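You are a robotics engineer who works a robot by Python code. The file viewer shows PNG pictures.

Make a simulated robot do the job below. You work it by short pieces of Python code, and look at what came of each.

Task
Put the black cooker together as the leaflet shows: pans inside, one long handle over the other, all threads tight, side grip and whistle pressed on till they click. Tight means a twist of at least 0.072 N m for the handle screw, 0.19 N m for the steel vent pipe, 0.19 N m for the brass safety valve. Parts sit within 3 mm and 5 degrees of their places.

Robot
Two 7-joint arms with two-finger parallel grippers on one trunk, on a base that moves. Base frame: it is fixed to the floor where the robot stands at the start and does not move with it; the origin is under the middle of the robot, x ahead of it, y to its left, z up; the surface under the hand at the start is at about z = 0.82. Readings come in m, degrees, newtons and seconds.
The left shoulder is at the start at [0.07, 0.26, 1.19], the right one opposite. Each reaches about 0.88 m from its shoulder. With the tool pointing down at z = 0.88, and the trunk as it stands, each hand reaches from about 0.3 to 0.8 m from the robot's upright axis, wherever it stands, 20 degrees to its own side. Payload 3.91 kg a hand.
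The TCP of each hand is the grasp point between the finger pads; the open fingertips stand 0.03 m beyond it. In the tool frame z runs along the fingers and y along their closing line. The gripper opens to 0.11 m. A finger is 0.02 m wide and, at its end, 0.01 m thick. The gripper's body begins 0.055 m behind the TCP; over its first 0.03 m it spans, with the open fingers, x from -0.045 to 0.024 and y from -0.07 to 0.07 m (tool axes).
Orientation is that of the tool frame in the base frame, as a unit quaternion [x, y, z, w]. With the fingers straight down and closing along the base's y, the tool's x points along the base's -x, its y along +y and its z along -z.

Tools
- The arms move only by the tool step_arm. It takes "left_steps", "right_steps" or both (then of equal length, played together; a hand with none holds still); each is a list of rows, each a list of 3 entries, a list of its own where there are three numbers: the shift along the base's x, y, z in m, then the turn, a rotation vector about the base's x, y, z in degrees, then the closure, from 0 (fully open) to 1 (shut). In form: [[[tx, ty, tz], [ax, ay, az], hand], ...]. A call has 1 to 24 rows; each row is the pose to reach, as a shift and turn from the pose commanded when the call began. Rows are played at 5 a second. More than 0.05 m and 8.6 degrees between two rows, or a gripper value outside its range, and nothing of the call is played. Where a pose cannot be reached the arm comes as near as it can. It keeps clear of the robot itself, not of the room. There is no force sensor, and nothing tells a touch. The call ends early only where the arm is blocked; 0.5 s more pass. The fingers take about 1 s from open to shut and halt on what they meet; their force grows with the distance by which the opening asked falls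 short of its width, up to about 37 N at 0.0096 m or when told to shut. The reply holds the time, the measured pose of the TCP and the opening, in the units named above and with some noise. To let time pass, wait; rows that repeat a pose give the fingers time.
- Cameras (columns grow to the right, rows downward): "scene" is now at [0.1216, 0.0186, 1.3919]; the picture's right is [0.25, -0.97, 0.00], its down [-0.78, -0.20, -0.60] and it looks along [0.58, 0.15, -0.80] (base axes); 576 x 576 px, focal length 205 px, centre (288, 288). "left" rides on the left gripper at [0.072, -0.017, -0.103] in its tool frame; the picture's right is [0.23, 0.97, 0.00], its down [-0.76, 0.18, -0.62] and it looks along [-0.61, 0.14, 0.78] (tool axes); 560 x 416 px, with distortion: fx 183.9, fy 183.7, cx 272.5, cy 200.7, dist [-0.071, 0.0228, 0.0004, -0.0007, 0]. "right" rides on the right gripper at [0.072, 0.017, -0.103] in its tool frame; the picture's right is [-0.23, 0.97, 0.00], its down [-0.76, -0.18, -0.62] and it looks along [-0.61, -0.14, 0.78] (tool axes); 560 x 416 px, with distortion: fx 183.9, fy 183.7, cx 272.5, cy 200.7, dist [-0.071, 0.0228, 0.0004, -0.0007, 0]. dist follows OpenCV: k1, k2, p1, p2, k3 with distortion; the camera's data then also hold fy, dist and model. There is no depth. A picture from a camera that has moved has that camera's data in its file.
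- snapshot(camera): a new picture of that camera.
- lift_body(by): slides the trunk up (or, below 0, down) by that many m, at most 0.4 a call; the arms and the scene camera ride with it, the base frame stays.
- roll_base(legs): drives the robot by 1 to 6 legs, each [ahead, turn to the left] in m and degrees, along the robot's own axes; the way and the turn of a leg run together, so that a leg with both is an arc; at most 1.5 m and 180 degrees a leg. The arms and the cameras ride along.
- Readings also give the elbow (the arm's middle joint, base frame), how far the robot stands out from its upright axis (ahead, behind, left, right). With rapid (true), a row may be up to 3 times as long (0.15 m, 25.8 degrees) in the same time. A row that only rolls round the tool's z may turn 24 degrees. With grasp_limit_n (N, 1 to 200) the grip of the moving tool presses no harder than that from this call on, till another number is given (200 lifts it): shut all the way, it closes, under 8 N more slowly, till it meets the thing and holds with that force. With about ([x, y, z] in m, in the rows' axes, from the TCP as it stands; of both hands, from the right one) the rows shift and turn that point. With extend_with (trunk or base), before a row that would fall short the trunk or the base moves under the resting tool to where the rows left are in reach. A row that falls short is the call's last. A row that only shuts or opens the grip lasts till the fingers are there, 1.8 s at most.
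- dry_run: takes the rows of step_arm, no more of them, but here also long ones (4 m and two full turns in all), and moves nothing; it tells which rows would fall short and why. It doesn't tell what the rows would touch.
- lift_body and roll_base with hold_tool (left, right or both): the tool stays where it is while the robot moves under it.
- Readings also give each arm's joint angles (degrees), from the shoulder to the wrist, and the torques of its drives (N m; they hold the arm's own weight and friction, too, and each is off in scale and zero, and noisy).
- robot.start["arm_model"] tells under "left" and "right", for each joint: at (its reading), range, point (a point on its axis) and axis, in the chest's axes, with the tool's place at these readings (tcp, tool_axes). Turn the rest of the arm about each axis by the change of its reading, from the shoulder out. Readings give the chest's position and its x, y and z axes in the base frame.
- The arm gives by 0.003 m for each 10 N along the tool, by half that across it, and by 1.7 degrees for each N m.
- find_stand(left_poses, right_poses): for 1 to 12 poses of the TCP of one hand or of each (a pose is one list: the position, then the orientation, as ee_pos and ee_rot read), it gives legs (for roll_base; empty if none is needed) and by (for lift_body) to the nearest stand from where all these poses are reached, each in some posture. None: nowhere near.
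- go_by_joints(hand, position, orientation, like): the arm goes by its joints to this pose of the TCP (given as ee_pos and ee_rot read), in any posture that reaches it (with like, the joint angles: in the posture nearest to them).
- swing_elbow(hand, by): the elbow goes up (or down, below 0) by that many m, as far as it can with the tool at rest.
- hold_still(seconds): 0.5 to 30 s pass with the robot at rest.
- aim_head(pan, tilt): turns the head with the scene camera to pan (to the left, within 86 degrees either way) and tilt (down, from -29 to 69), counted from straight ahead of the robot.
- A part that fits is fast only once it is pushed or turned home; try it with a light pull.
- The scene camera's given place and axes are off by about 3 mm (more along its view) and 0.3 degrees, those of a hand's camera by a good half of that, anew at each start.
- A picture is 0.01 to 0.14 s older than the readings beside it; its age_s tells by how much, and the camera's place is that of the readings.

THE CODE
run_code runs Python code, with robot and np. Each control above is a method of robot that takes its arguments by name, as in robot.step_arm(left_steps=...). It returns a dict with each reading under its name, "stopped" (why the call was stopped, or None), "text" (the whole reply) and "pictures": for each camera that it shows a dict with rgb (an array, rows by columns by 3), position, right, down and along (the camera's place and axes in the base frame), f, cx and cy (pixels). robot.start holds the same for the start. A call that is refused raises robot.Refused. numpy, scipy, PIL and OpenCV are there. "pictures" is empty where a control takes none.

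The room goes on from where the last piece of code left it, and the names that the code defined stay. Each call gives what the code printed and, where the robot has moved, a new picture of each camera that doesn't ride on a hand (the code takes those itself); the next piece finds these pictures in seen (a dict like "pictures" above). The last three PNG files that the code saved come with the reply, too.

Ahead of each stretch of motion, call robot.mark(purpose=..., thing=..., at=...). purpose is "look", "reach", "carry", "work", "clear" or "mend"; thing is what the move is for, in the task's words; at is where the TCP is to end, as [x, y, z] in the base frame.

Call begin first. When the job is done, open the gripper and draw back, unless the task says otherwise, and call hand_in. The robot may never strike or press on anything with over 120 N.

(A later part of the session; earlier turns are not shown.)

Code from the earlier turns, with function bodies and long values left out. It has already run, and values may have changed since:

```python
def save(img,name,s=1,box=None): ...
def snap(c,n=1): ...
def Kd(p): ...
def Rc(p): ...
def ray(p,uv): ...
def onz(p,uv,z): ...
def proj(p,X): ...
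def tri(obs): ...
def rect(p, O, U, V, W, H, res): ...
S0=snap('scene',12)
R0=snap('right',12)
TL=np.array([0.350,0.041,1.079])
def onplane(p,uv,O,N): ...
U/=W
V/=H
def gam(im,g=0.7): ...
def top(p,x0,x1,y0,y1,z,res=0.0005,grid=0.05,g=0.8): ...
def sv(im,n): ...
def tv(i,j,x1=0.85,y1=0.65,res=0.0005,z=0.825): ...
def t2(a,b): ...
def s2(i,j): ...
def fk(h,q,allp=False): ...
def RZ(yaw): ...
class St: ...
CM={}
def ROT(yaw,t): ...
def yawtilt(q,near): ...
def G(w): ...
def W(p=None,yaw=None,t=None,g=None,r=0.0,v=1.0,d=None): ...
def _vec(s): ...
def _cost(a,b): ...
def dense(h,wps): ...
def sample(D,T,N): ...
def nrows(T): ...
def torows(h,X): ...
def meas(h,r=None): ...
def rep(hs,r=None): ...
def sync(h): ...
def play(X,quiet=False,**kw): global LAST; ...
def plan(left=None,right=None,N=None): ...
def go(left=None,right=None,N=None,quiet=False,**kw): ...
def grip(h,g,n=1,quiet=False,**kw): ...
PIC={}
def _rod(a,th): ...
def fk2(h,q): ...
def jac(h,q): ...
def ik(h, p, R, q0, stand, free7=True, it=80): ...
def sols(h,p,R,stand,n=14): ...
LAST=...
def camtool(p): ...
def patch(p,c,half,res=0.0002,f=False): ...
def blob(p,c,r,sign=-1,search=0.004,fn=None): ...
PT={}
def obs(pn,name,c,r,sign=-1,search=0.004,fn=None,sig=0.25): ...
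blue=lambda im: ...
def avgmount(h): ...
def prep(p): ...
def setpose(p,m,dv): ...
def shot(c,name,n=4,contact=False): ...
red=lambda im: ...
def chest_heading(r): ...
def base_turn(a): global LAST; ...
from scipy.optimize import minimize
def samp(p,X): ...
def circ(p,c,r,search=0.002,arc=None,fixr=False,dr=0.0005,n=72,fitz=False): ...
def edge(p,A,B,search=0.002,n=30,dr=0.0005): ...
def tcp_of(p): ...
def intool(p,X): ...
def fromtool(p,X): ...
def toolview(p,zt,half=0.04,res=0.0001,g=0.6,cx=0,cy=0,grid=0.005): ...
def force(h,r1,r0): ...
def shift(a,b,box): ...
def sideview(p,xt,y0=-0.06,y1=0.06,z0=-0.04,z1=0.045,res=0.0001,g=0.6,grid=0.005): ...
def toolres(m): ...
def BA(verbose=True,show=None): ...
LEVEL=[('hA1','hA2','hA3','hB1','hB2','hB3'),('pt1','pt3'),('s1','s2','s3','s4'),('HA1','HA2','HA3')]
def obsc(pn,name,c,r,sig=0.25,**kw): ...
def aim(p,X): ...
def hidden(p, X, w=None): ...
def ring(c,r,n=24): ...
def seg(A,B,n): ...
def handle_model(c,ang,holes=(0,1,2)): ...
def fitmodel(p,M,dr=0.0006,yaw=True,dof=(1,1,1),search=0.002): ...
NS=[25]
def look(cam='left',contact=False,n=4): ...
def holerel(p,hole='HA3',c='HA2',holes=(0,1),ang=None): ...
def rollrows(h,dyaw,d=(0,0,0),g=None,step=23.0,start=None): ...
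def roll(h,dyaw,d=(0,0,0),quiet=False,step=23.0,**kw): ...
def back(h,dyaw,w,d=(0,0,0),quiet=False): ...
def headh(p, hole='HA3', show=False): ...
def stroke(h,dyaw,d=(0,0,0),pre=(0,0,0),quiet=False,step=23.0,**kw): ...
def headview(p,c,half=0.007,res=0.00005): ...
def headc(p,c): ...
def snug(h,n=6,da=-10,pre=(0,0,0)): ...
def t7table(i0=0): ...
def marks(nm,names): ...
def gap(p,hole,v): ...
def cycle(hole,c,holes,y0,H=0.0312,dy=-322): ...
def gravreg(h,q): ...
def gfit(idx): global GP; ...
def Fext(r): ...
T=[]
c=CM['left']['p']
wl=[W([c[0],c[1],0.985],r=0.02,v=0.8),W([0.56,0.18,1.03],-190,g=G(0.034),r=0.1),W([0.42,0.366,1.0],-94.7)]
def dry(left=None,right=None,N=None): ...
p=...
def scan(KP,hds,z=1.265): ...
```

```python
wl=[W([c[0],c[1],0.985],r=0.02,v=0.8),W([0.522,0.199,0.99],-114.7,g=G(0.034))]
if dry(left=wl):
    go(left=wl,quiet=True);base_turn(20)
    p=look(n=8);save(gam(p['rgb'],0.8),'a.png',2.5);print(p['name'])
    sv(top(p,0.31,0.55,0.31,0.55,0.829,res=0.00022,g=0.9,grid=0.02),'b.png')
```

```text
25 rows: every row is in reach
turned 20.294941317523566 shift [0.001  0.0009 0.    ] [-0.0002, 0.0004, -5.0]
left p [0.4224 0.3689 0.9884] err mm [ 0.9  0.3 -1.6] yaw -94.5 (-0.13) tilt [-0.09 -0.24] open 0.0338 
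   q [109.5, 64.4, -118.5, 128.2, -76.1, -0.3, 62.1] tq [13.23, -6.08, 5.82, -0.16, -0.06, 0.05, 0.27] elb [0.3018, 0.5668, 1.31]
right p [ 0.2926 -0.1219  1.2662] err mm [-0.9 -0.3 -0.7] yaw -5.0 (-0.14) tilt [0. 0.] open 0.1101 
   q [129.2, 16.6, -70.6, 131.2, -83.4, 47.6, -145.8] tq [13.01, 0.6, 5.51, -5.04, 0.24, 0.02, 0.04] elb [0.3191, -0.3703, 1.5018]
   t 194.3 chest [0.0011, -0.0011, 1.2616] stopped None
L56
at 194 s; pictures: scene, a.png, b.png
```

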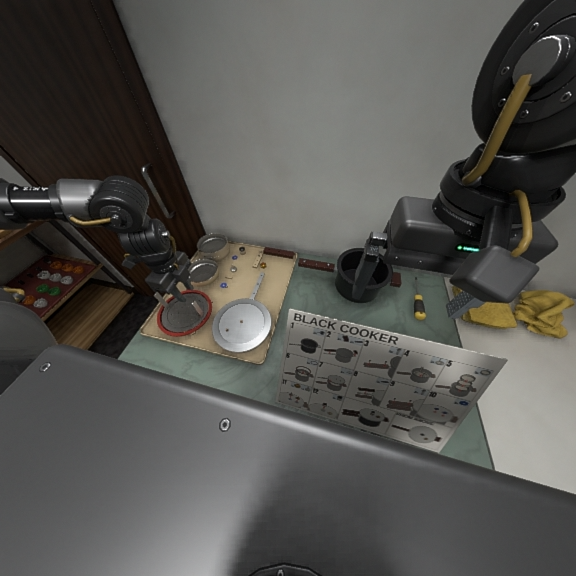

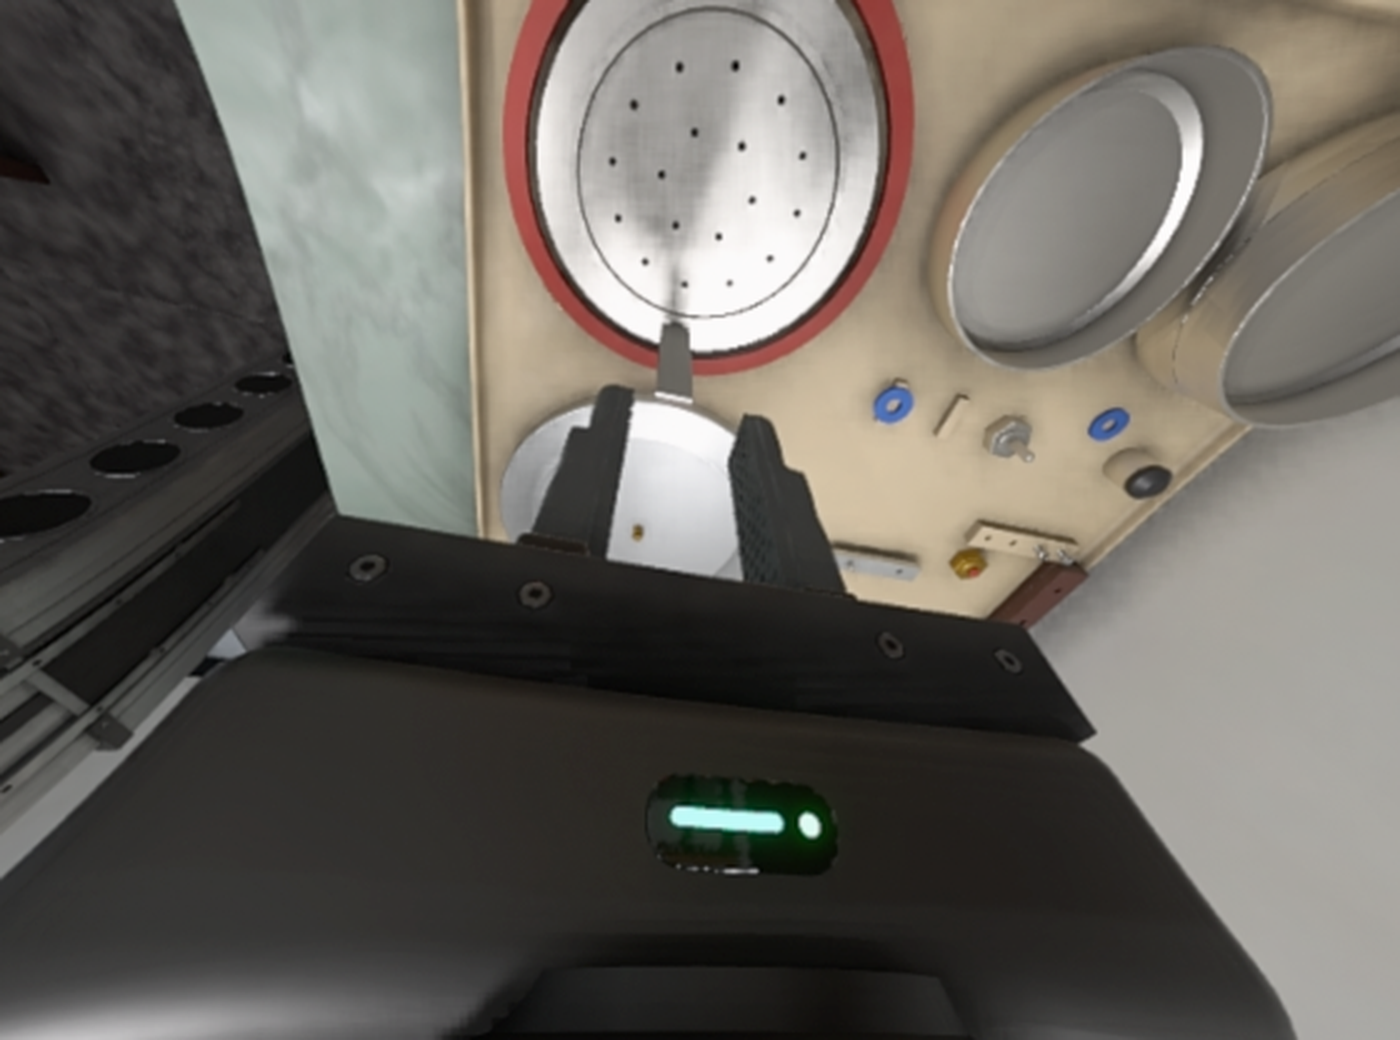

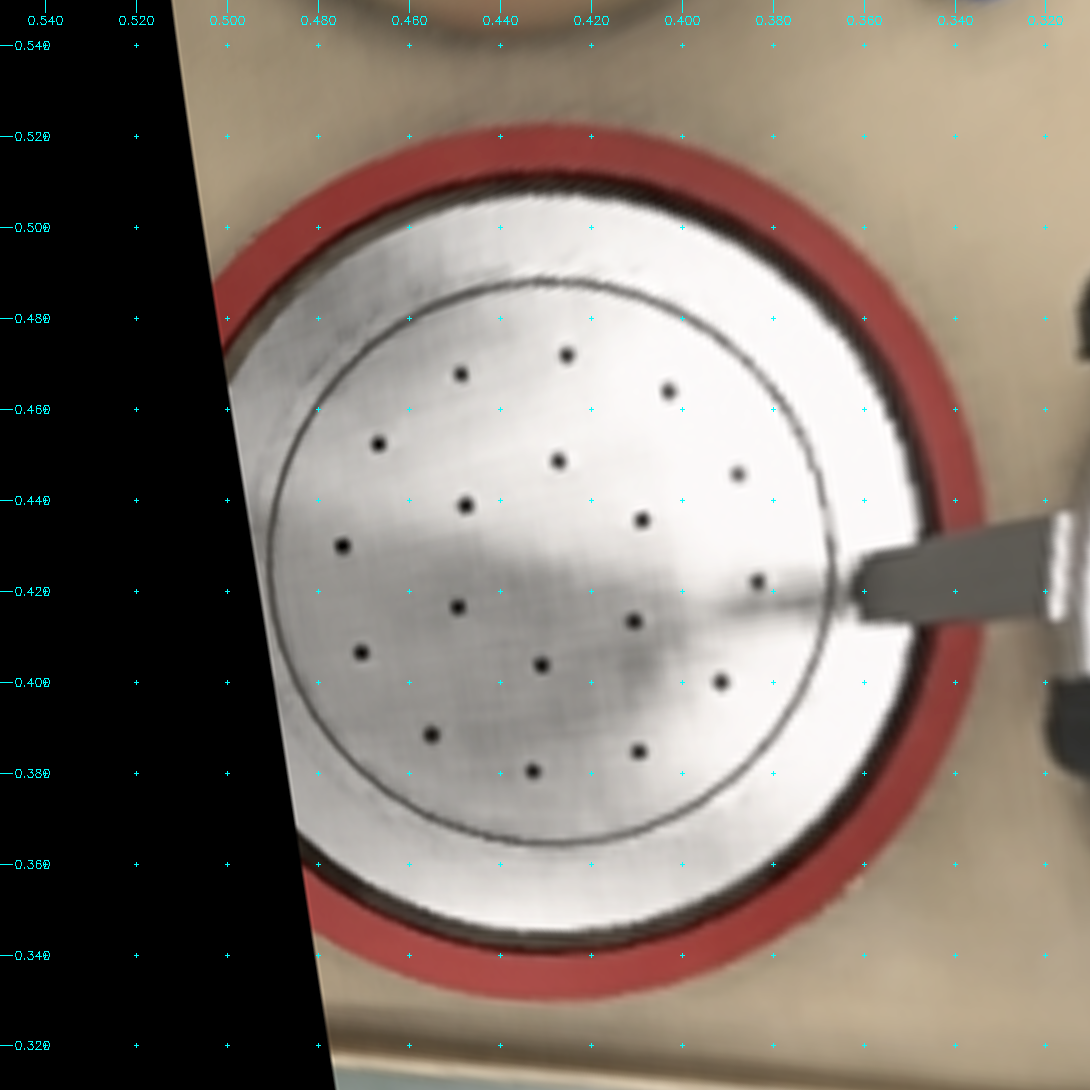

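```python
nm=p['name']
RK=[(0.4718,0.4255),(0.4225,0.3834),(0.3805,0.433),(0.430,0.4748),(0.4485,0.4272),(0.4038,0.431)]
for k,c in enumerate(RK):
    n='rk%d'%k;X,s=obs(nm,n,(c[0],c[1],0.829),.0016,search=0.003)
    for pn in ['L0','L1']:
        if not hidden(PIC[pn],[X])[0]: print(pn,n,obs(pn,n,X,.0016,search=0.005),end=';')
    print(X)
LEVEL.append(tuple('rk%d'%k for k in range(6)))
marks(nm,['valve','w2']);obs(nm,'w1',PT['w1'],.012,1,0.005,blue,0.4)
BA(show=[nm,'L0','L1']);RKc=np.mean([PT['rk%d'%k] for k in range(4)],0);print('rack c',RKc,[PT['rk%d'%k] for k in range(4)])
for pn in [nm,'L0']:
    print(pn,'plate',circ(PIC[pn],RKc,0.080,search=0.002,arc=[(-170,60)] if pn==nm else None,dr=0.0007),'ring',circ(PIC[pn],RKc+[0,0,0.003],0.095,search=0.002,arc=[(-170,60)] if pn==nm else None,dr=0.0007))
sv(np.hstack([top(PIC[n],0.39,0.45,0.335,0.39,0.915,res=0.00012,g=0.9,grid=0.01) for n in [nm,'L0','L1']]),'a.png')
for pn,arc in [('L15',[(-130,-50)]),('L16',[(-140,-50)]),('L24',[(20,160)]),('L45',[(20,160)]),('L4',[(20,160)])]:
    if pn in('L24','L4'): continue
    print(pn,circ(PIC[pn],(0.651,-0.178,0.935),0.0834,search=0.002,arc=arc,fixr=True),circ(PIC[pn],(0.651,-0.178,0.935),0.098,search=0.002,arc=arc,fixr=True))
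```

```text
L0 rk0 (array([0.4711, 0.427 , 0.829 ]), np.float32(28.230614));[0.4719 0.4253 0.829 ]
L0 rk1 (array([0.4219, 0.3852, 0.829 ]), np.float32(39.90731));L1 rk1 (array([0.4176, 0.3862, 0.829 ]), np.float32(14.676392));[0.4221 0.3834 0.829 ]
L0 rk2 (array([0.3801, 0.4342, 0.829 ]), np.float32(31.206146));[0.3804 0.4328 0.829 ]
L0 rk3 (array([0.4289, 0.476 , 0.829 ]), np.float32(22.825508));[0.43   0.4747 0.829 ]
L0 rk4 (array([0.4478, 0.4287, 0.829 ]), np.float32(27.768066));[0.4486 0.4272 0.829 ]
L0 rk5 (array([0.4032, 0.4326, 0.829 ]), np.float32(29.905014));[0.4037 0.4309 0.829 ]
valve (array([0.6896, 0.2075, 0.8418]), np.float32(19.412746)) 
w2 (array([0.7179, 0.3442, 0.8286]), np.float64(0.0126), np.float64(2.77)) 
cost 30.1 {'left': array([-1.09, -1.14,  1.02, -0.07,  0.39, -0.83]), 'right': array([ 0.,  0., -0.,  0., -0.,  0.]), 'scene': array([ 0.82, -1.1 , -0.66,  2.71,  1.65,  1.12])}
L0 dv [ 0.18  1.02 -0.26  0.57 -0.03  0.14] rms px 0.11 []
L1 dv [ 0.39 -0.24  0.05 -0.06 -0.27 -0.83] rms px 0.19 []
L56 dv [-0.26 -0.08  0.6  -0.04 -0.47  0.05] rms px 0.10 []
rack c [0.4256 0.4292 0.8351] [array([0.4704, 0.4256, 0.8351]), array([0.4218, 0.3845, 0.8351]), array([0.3808, 0.4329, 0.8351]), array([0.4292, 0.4739, 0.8351])]
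L56 plate (array([0.4257, 0.4288, 0.8351]), np.float64(0.07928448985694386), np.float64(5.045650429065644)) ring (array([0.4256, 0.4293, 0.8381]), np.float64(0.09336565348534602), np.float64(2.9006677274080173))
L0 plate (array([0.4258, 0.4293, 0.8351]), np.float64(0.07939508284926575), np.float64(3.884184420930568)) ring (array([0.4254, 0.4293, 0.8381]), np.float64(0.09321108188756551), np.float64(2.6284037861103147))
L15 (array([ 0.6504, -0.1778,  0.935 ]), 0.0834, np.float64(3.2687536274727034)) (array([ 0.6524, -0.1762,  0.935 ]), 0.098, np.float64(3.131101779884174))
L16 (array([ 0.6524, -0.1747,  0.935 ]), 0.0834, np.float64(2.8968300339462236)) (array([ 0.6526, -0.1753,  0.935 ]), 0.098, np.float64(2.5520201411688266))
L45 (array([ 0.6529, -0.1806,  0.935 ]), 0.0834, np.float64(1.3504906666224663)) (array([ 0.6487, -0.1755,  0.935 ]), 0.098, np.float64(1.1695554163499686))
at 194 s; pictures: a.png
```

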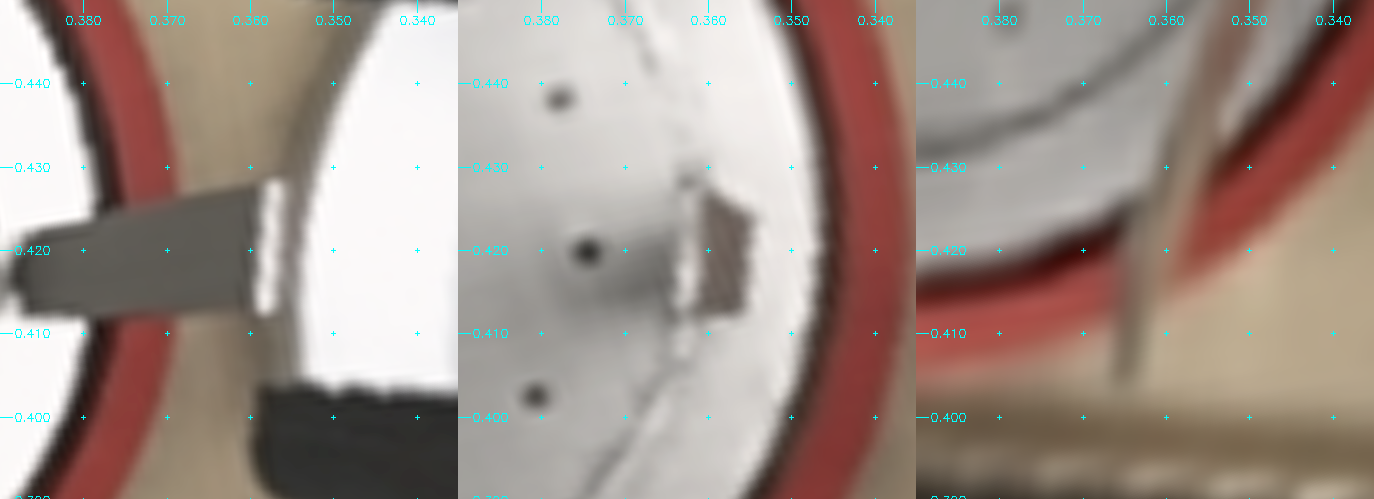

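```python
p=PIC[nm];a=aim(p,[0.4203,0.3654,0.929])
go(left=[W([a[0],a[1],0.965],-94.7,r=0.01),W(a,v=0.5)],quiet=True)
p=look();A=toolview(p,0.005,half=0.025,res=0.00008,g=0.8);print(intool(p,RKc))
grip('left',1.0)
p=look(n=8);Pg=p;B=toolview(p,0.005,half=0.025,res=0.00008,g=0.8);sv(np.hstack([A,B]),'a.png');save(gam(p['rgb'],0.9),'b.png',2)
def rackpose(p,z=None,c=None):
    c=fromtool(p,c);out=circ(p,c,0.0793,search=0.003,arc=[(a0,a1) for a0,a1 in [(CM['left']['yaw']+180+80,CM['left']['yaw']+180+160),(CM['left']['yaw']+180-160,CM['left']['yaw']+180-90)]],dr=0.0006);return intool(p,out[0]),out[1:]
print(rackpose(p,c=intool(p,RKc)))
```

```text
[ 0.064  -0.0003  0.0922]
left p [0.4207 0.3655 0.9273] err mm [ 0.9  0.1 -2.8] yaw -94.8 (-0.08) tilt [-0.25 -0.23] open 0.0157 
   q [99.4, 62.8, -119.9, 124.3, -69.4, -8.3, 59.0] tq [13.7, -3.71, 6.11, 0.89, 0.16, 0.19, 0.19] elb [0.3179, 0.5597, 1.2785]
   t 196.2 chest [0.0004, 0.0009, 1.2611] stopped None
(array([ 0.0633, -0.0011,  0.0922]), (np.float64(0.07909699579204675), np.float64(5.782188977505786)))
at 196 s; pictures: scene, a.png, b.png
```

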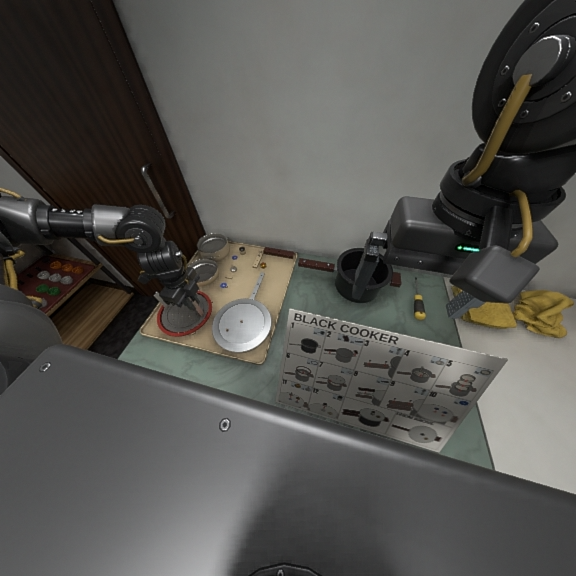

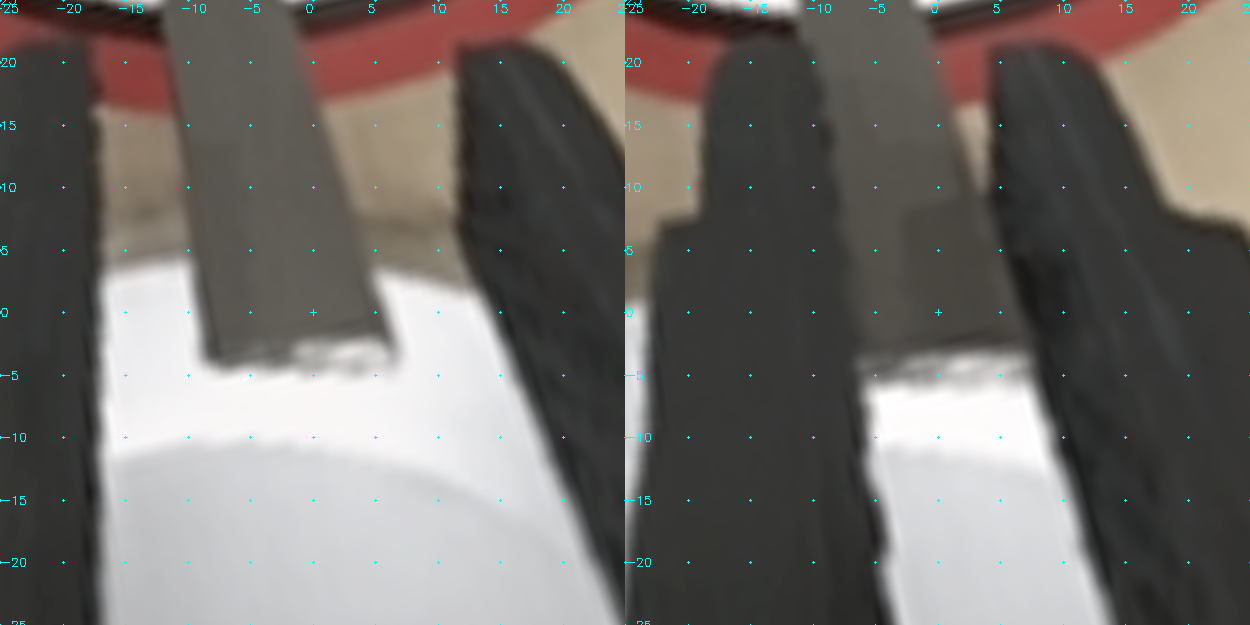

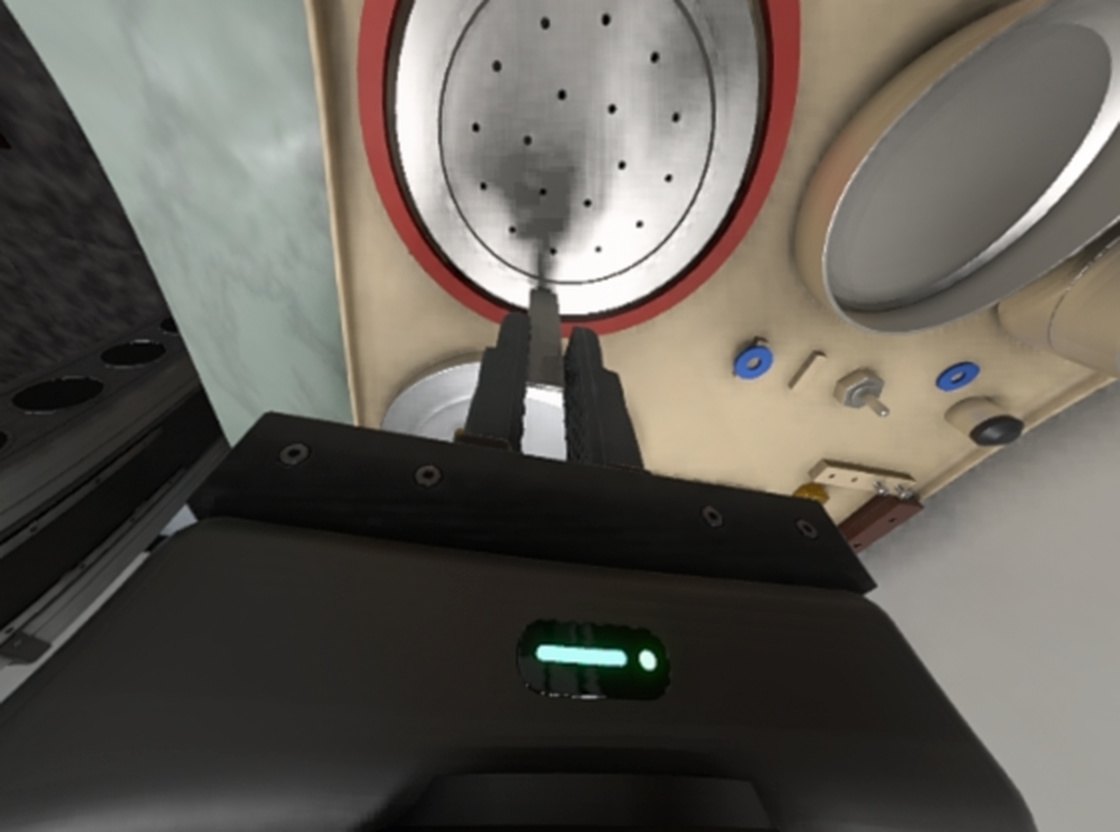

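```python
robot.mark(purpose='carry',thing='rack',at=[0.587,-0.173,0.928])
c=CM['left']['p']
wl=[W([c[0],c[1],0.955],v=0.3,r=0.005),W([c[0],c[1],1.0],v=0.7,r=0.03),W([0.525,0.19,1.05],-164.5)]
if dry(left=wl):
    go(left=wl);p=look();print('moved in hand',shift(Pg,p,(240,15,340,130)))
    base_turn(-20)
    wl=[W([0.587,-0.173,1.05],-184.0)]
    if dry(left=wl+[W([0.587,-0.173,0.926])]):
        go(left=wl);p=look(n=8);print(p['name'],shift(Pg,p,(240,15,340,130)));save(gam(p['rgb'],0.6),'a.png',2.5)
```

```text
13 rows: every row is in reach
left p [0.5247 0.1921 1.0486] err mm [-0.3  2.1 -1.4] yaw -164.5 (0.01) tilt [-0.21 -0.14] open 0.0156 
   q [113.1, 31.3, -115.8, 108.9, -70.8, 14.2, 6.0] tq [20.21, -2.98, 6.71, -1.93, 0.03, -0.03, 0.21] elb [0.4237, 0.3929, 1.3811]
   t 199.4 chest [0.0011, -0.0002, 1.2591] stopped None
moved in hand [0.44 0.3 ]
turned -19.994191274567978 shift [-0.0007 -0.      0.    ] [-0.0017, 0.0024, -25.0]
left p [ 0.5574 -0.0006  1.0491] err mm [-0.2  0.4 -0.9] yaw -184.6 (-0.09) tilt [-0.11  0.12] open 0.0156 
   q [113.0, 31.4, -115.8, 109.0, -70.9, 14.3, 6.1] tq [20.22, -2.93, 7.29, -1.61, 0.0, -0.07, 0.19] elb [0.5359, 0.2343, 1.38]
right p [ 0.2337 -0.215   1.2662] err mm [ 0.2 -0.4 -0.7] yaw -25.0 (-0.06) tilt [0.02 0.11] open 0.1101 
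   q [129.5, 16.7, -70.5, 131.0, -83.6, 47.9, -146.1] tq [13.22, 0.78, 5.36, -4.85, 0.17, 0.06, -0.07] elb [0.1707, -0.455, 1.5029]
   t 201.3 chest [-0.0, -0.0016, 1.2591] stopped None
8 rows: every row is in reach
left p [ 0.5881 -0.1707  1.0497] err mm [ 1.1  2.3 -0.3] yaw -184.2 (-0.24) tilt [-0.34  0.24] open 0.0156 
   q [107.7, 4.7, -115.9, 71.8, -71.7, 24.4, -2.0] tq [23.68, -0.05, 6.31, -2.94, 0.15, -0.19, 0.29] elb [0.5055, 0.0514, 1.3633]
   t 202.9 chest [0.0015, 0.0012, 1.2601] stopped None
Traceback (most recent call last):
  File "code70", line 10, in <module>
    go(left=wl);p=look(n=8);print(p['name'],shift(Pg,p,(240,15,340,130)));save(gam(p['rgb'],0.6),'a.png',2.5)
                                            ~~~~~^^^^^^^^^^^^^^^^^^^^^^^
  File "code34", line 6, in shift
    M=np.eye(2,3,dtype=np.float32);cc,M=cv2.findTransformECC(A,B,M,cv2.MOTION_TRANSLATION,(3,100,1e-6),None,1);return np.round(M[:,2],2)
                                        ~~~~~~~~~~~~~~~~~~~~^^^^^^^^^^^^^^^^^^^^^^^^^^^^^^^^^^^^^^^^^^^^^^^^^^
cv2.error: OpenCV(4.12.0) /io/opencv/modules/video/src/ecc.cpp:589: error: (-7:Iterations do not converge) The algorithm stopped before its convergence. The correlation is going to be minimized. Images may be uncorrelated or non-overlapped in function 'findTransformECC'
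at 203 s; pictures: scene
```

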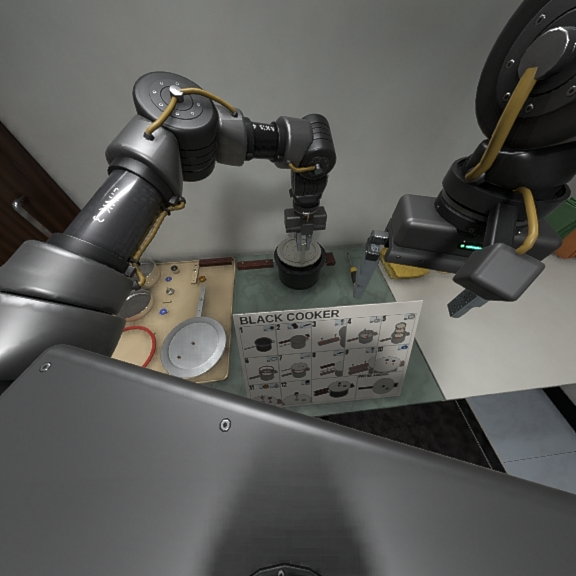

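```python
p=PIC['L%d'%NS[0]];print(p['name']);save(gam(p['rgb'],0.6),'a.png',2.5)
print(rackpose(p,c=[0.0633,-0.0011,0.0922]))
rc=fromtool(p,rackpose(p,c=[0.0633,-0.0011,0.0922])[0]);print('rack',rc)
sv(top(p,0.53,0.77,-0.32,-0.04,0.935,res=0.00025,g=0.6,grid=0.02),'b.png')
for r in [0.096,0.0975,0.099]: print(circ(p,(0.651,-0.178,0.935),r,search=0.003,arc=[(50,80),(100,165),(195,260),(280,300)],dr=0.0006))
```

```text
L60
(array([ 0.0632, -0.001 ,  0.0922]), (np.float64(0.07895311213681849), np.float64(5.280411794986733)))
rack [ 0.6506 -0.1745  0.9572]
(array([ 0.653 , -0.1799,  0.935 ]), np.float64(0.09564371918608956), np.float64(3.148619147902932))
(array([ 0.653 , -0.1799,  0.935 ]), np.float64(0.09564608419071292), np.float64(3.148617844370862))
(array([ 0.6522, -0.1749,  0.935 ]), np.float64(0.09914030683371587), np.float64(2.2108630275367553))
at 203 s; pictures: a.png, b.png
```

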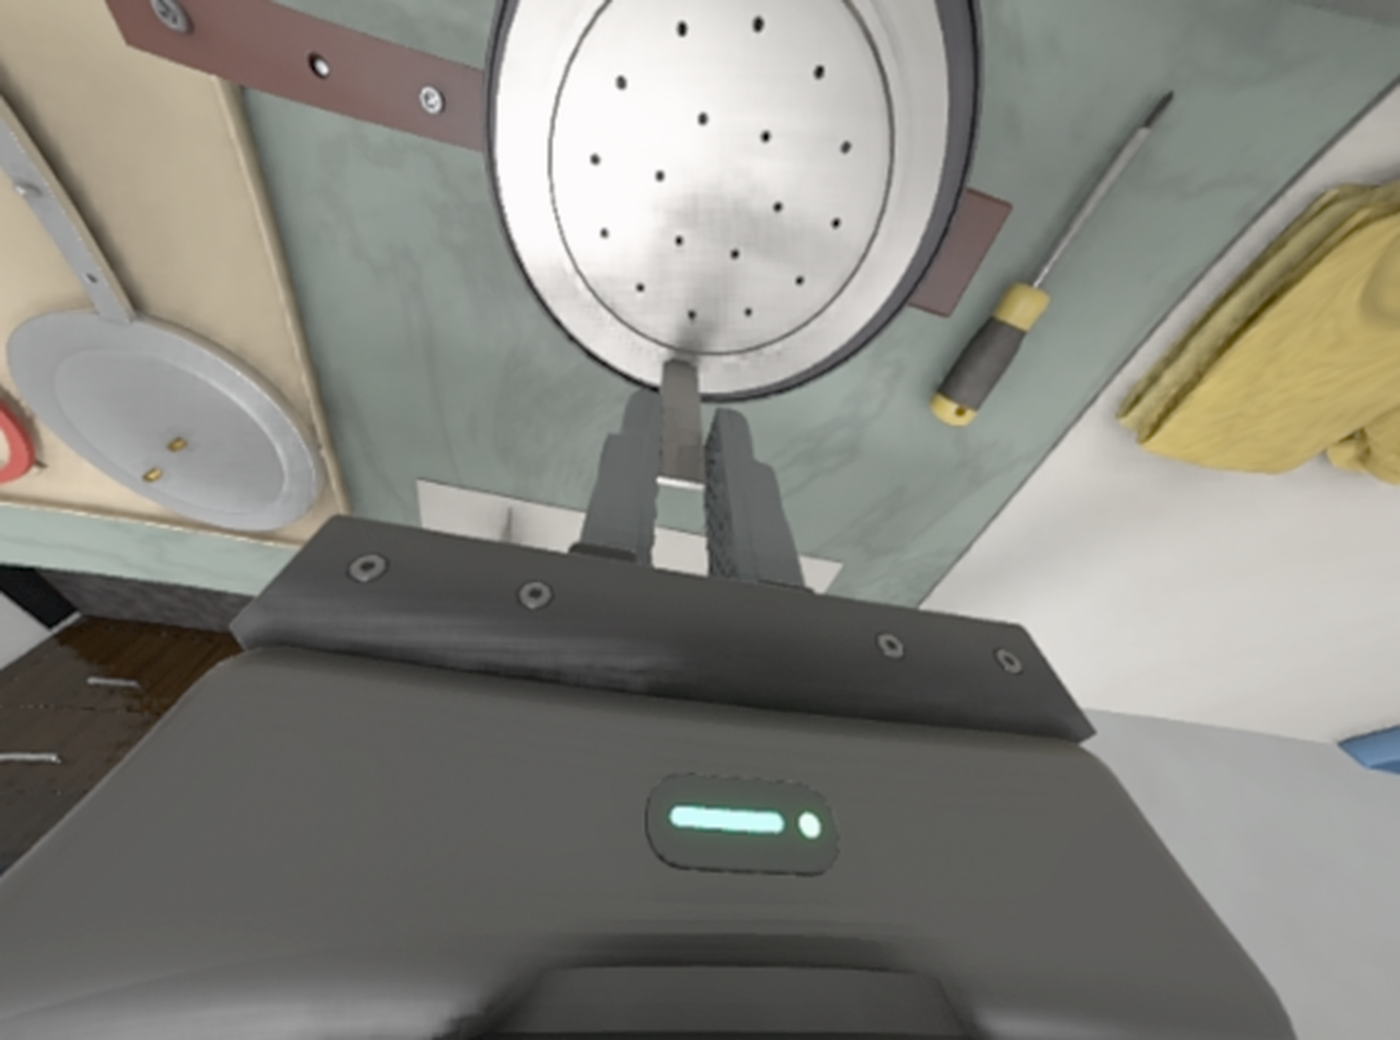

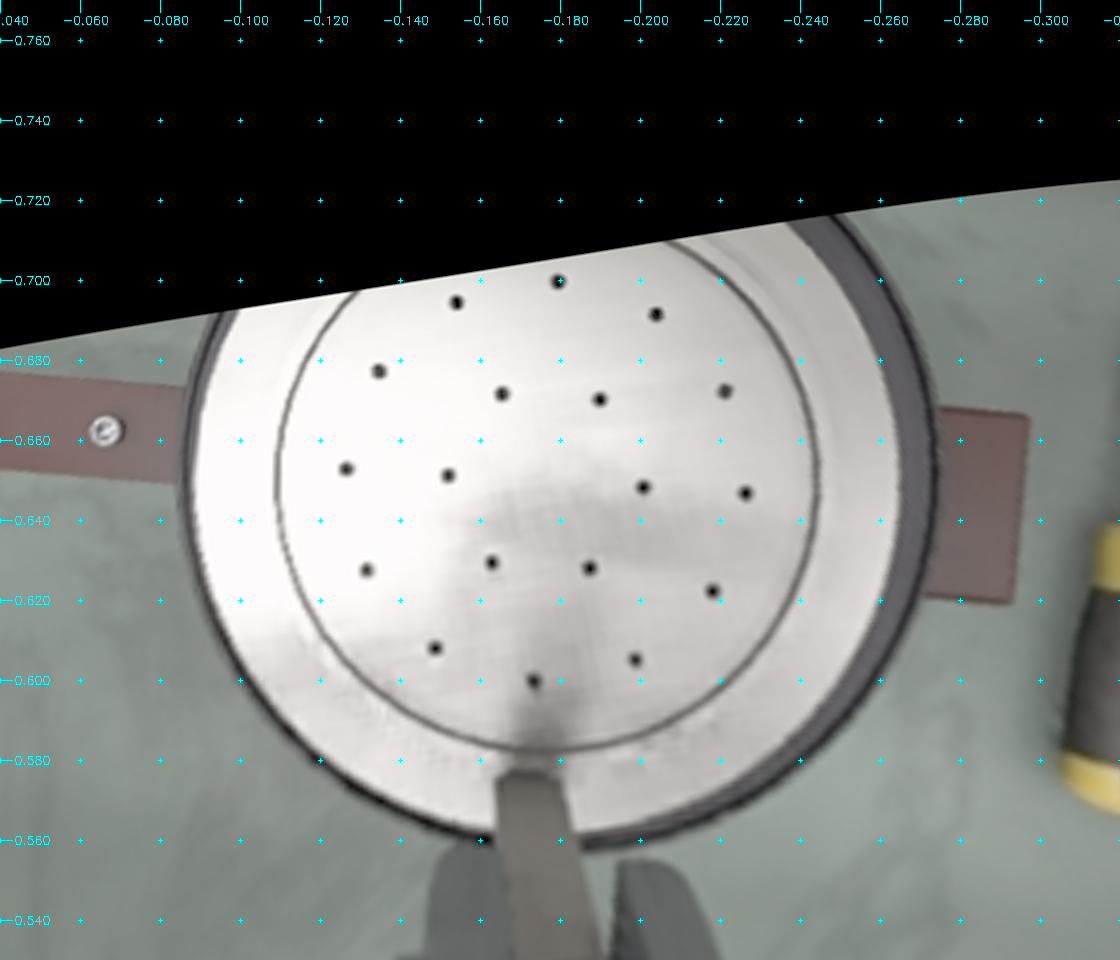

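```python
go(left=[W(d=[0.0024,-0.0044,-0.008],yaw=-184.9,r=0.004,v=0.3),W(d=[0,0,-0.02],v=0.3)]);print(Fext(LAST))
p=look(n=8);rc=fromtool(p,rackpose(p,c=[0.0633,-0.0011,0.0922])[0]);print('rack',rc)
pc=circ(p,(0.653,-0.180,0.935),0.0956,search=0.003,arc=[(65,80),(100,165),(195,260),(280,295)],dr=0.0006);print(pc)
sv(top(p,0.53,0.73,-0.30,-0.06,0.935,res=0.00022,g=0.6,grid=0.02),'b.png')
```

```text
left p [ 0.5907 -0.1782  1.0212] err mm [ 1.3 -0.8 -0.8] yaw -185.2 (-0.26) tilt [0.01 0.11] open 0.0156 
   q [104.8, 3.2, -117.4, 69.1, -70.1, 23.2, -3.7] tq [25.25, -0.37, 5.34, -2.59, -0.03, -0.07, 0.19] elb [0.5088, 0.0472, 1.3431]
   t 203.9 chest [-0.0001, 0.0002, 1.259] stopped None
(array([0.2828, 0.4433, 2.8475]), np.float64(-0.04561326322664186))
rack [ 0.6532 -0.1821  0.9292]
(array([ 0.6524, -0.182 ,  0.935 ]), np.float64(0.09552411398467818), np.float64(3.10198478485643))
at 204 s; pictures: scene, b.png
```

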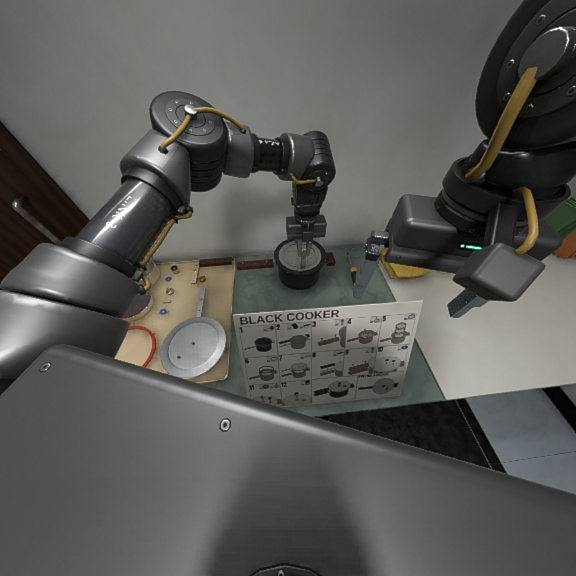

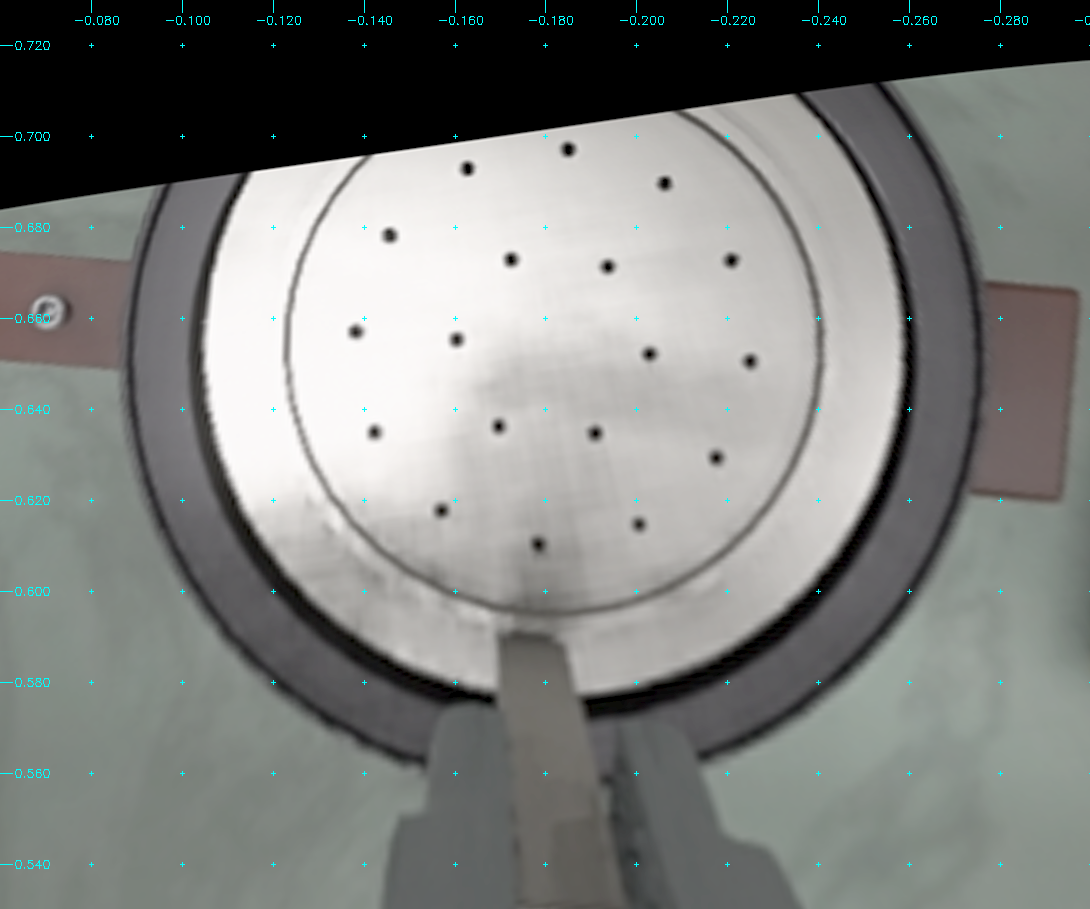

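```python
c=CM['left']['p']
go(left=[W([c[0]-0.0006,c[1],0.94],v=0.5,r=0.003),W([c[0]-0.0006,c[1],0.9275],v=0.15)]);print(Fext(LAST))
p=look(n=8);print('rack',fromtool(p,rackpose(p,c=[0.0633,-0.0011,0.0922])[0]),rackpose(p,c=[0.0633,-0.0011,0.0922]))
save(gam(p['rgb'],0.6),'a.png',2)
```

```text
left p [ 0.5897 -0.177   0.9277] err mm [0.9 0.4 0.2] yaw -185.2 (-0.26) tilt [0. 0.] open 0.0156 
   q [95.5, 1.9, -120.8, 65.6, -63.6, 17.3, -3.9] tq [22.52, -1.95, 4.61, -1.97, 0.22, -0.04, 0.21] elb [0.512, 0.0297, 1.2815]
   t 205.5 chest [0.0004, 0.0007, 1.2601] stopped None
(array([ 0.1637, -0.6366, -2.6917]), np.float64(-0.025498158747236904))
rack [ 0.6529 -0.1817  0.8356] (array([ 0.0636, -0.001 ,  0.0922]), (np.float64(0.07907643703551326), np.float64(4.01438053097083)))
at 206 s; pictures: scene, a.png
```

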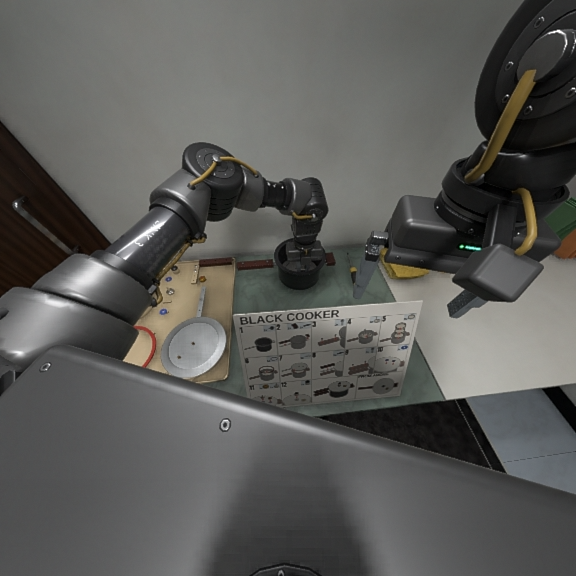

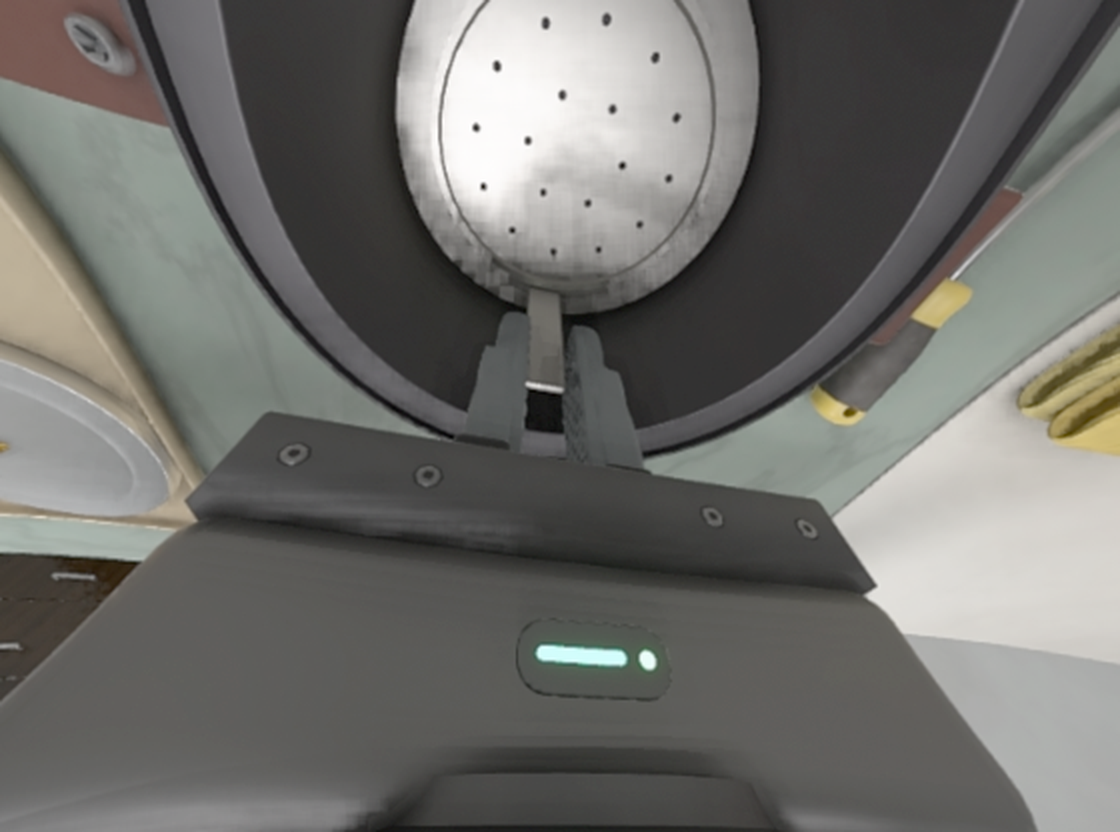

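```python
Prack=p
def circ3(pics,c,r,zs,dr=0.0007,search=0.004,n=120,line=False):
    a=np.linspace(0,2*np.pi,n,endpoint=False);E=np.stack([np.cos(a),np.sin(a),0*a],1);c=np.array(c,float)
    K=[~hidden(PIC[k],c+E*r) for k in pics]
    def sc(x,dr=dr):
        C=c+x[:3]*1e-3;rr=r+x[3]*1e-3;s=0
        for k,m in zip(pics,K):
            q=PIC[k];e=E[m]
            if line: s+=np.sqrt(np.linalg.norm(2*samp(q,C+e*rr)-samp(q,C+e*(rr+dr*2))-samp(q,C+e*(rr-dr*2)),axis=1)+0.3).sum()
            else: s+=np.sqrt(np.linalg.norm(samp(q,C+e*(rr+dr))-samp(q,C+e*(rr-dr)),axis=1)+0.3).sum()
        return -s/sum(m.sum() for m in K)
    res=[]
    for z in zs:
        x0=np.array([0,0,(z-c[2])*1e3,0.])
        for d in (dr*3,dr*1.7,dr):
            s=minimize(sc,x0,args=(d,),method='Nelder-Mead',options=dict(xatol=0.05,fatol=1e-4,initial_simplex=np.vstack([x0,x0+np.eye(4)*d*1e3])));x0=s.x
        res.append((round(-s.fun,2),c+x0[:3]*1e-3,round(r+x0[3]*1e-3,4)))
    return max(res,key=lambda t:t[0])
print(circ3(['L0','L1','L56','L57'],(0.598,0.438,0.858),0.062,[0.852,0.858,0.864]))
print(circ3(['L0','L9','L21','L43'],(0.735,0.44,0.885),0.062,[0.878,0.885,0.892]))
sv(np.hstack([top(PIC[n],0.52,0.82,0.36,0.52,0.858,res=0.0004,g=0.9,grid=0.02) for n in ['L0','L1','L56','L21']]),'a.png')
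sv(np.hstack([top(PIC[n],0.52,0.82,0.36,0.52,0.885,res=0.0004,g=0.9,grid=0.02) for n in ['L0','L9','L56','L21']]),'b.png')
```

```text
(np.float64(2.52), array([0.6056, 0.4387, 0.8543]), np.float64(0.0615))
(np.float64(2.21), array([0.7421, 0.4412, 0.8804]), np.float64(0.0639))
at 206 s; pictures: a.png, b.png
```

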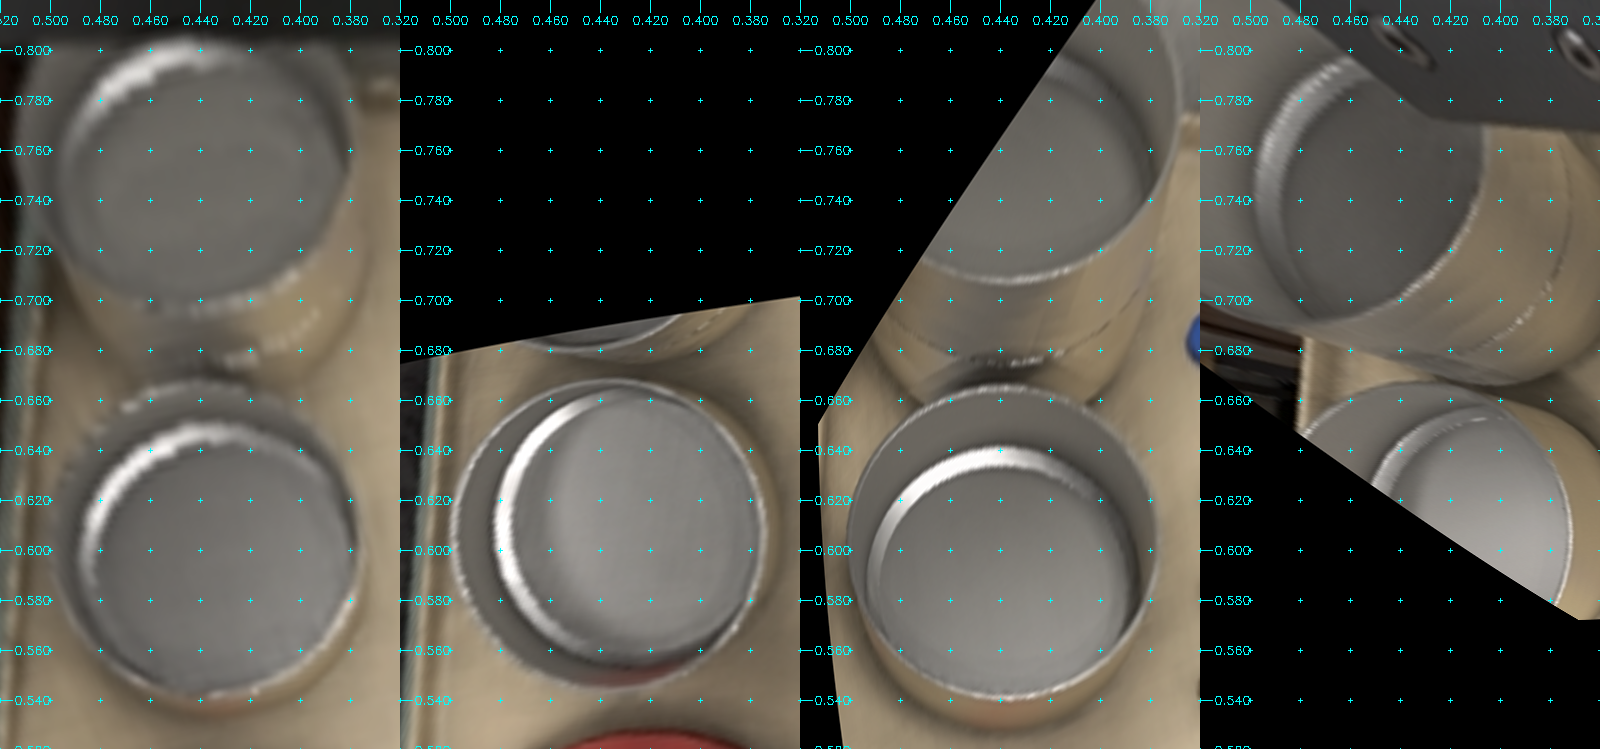

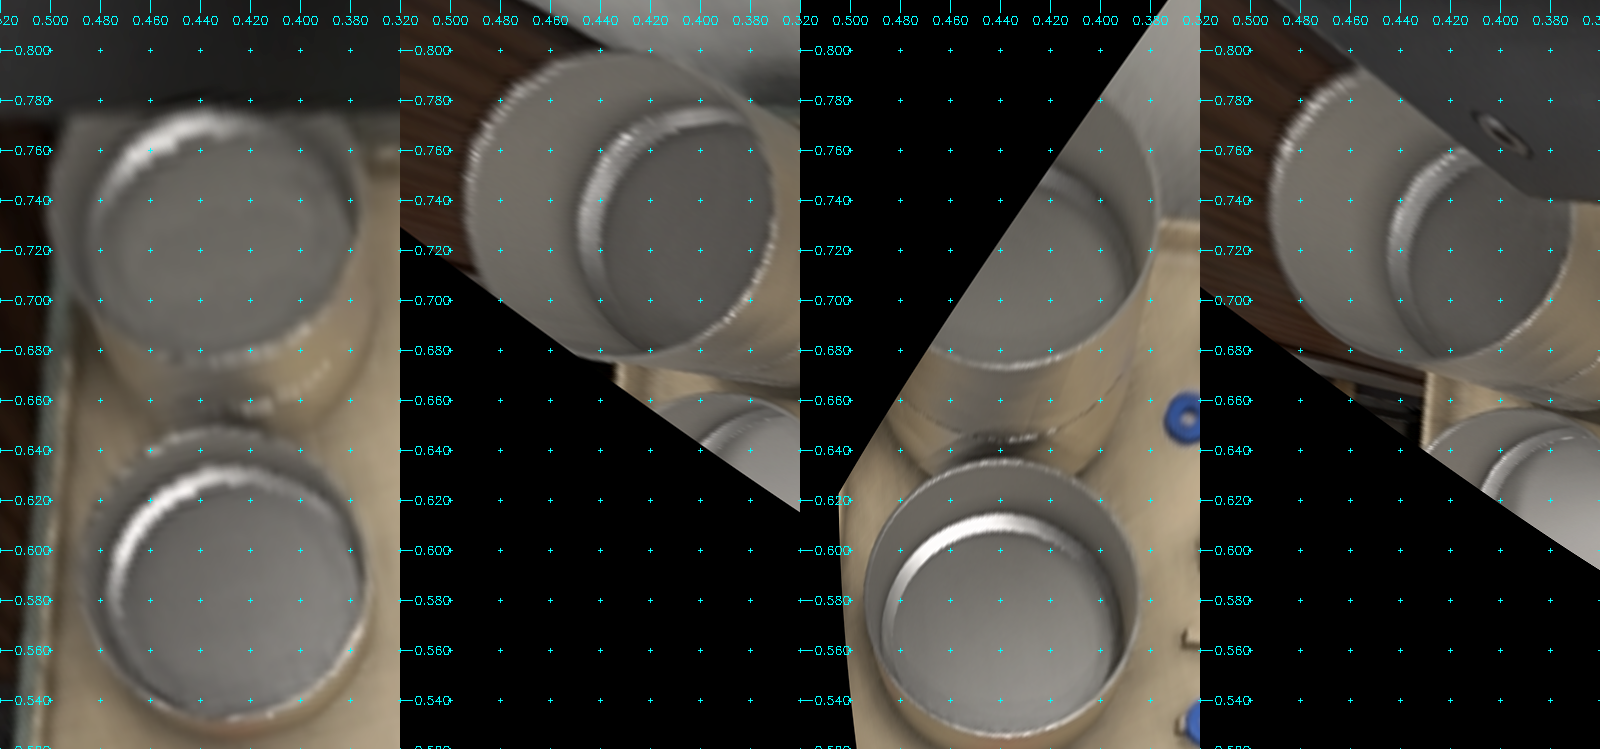

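```python
sv(sideview(PIC['L2'],0.01,y0=-0.065,y1=0.065,z0=-0.075,z1=0.0,g=0.5),'c.png')
robot.mark(purpose='clear',thing='rack',at=[0.59,-0.177,0.99])
c=CM['left']['p'];grip('left',G(0.0215),quiet=True)
PAN1=np.array([0.6056,0.4387,0.8555]);AZ=-125;er=np.array([np.cos(np.radians(AZ)),np.sin(np.radians(AZ)),0]);g1=PAN1+er*0.0615;print(g1)
wl=[W([c[0],c[1],0.99],v=0.7,r=0.015),W([0.59,0.1,1.0],-120,r=0.08),W([g1[0],g1[1],0.925],-35,g=G(0.022))]
if dry(left=wl+[W([g1[0],g1[1],0.876])]):
    robot.mark(purpose='reach',thing='pan',at=[float(g1[0]),float(g1[1]),0.876])
    go(left=wl);p=look(n=8);print(p['name']);save(gam(p['rgb'],0.8),'a.png',2.5)
    sv(top(p,0.52,0.69,0.35,0.52,0.8555,res=0.0002,g=0.9,grid=0.02),'b.png')
```

```text
[0.5703 0.3883 0.8555]
23 rows: every row is in reach
left p [0.5697 0.3895 0.9229] err mm [-0.6  1.2 -2.1] yaw -34.9 (0.09) tilt [-0.07 -0.22] open 0.0215 
   q [102.3, 85.0, -119.0, 102.5, -73.2, -2.7, 97.0] tq [8.4, -5.13, 6.39, 0.4, -0.03, 0.03, 0.2] elb [0.387, 0.5183, 1.2578]
   t 211.1 chest [0.0003, 0.001, 1.2597] stopped None
L63
at 211 s; pictures: scene, c.png, a.png, b.png
```

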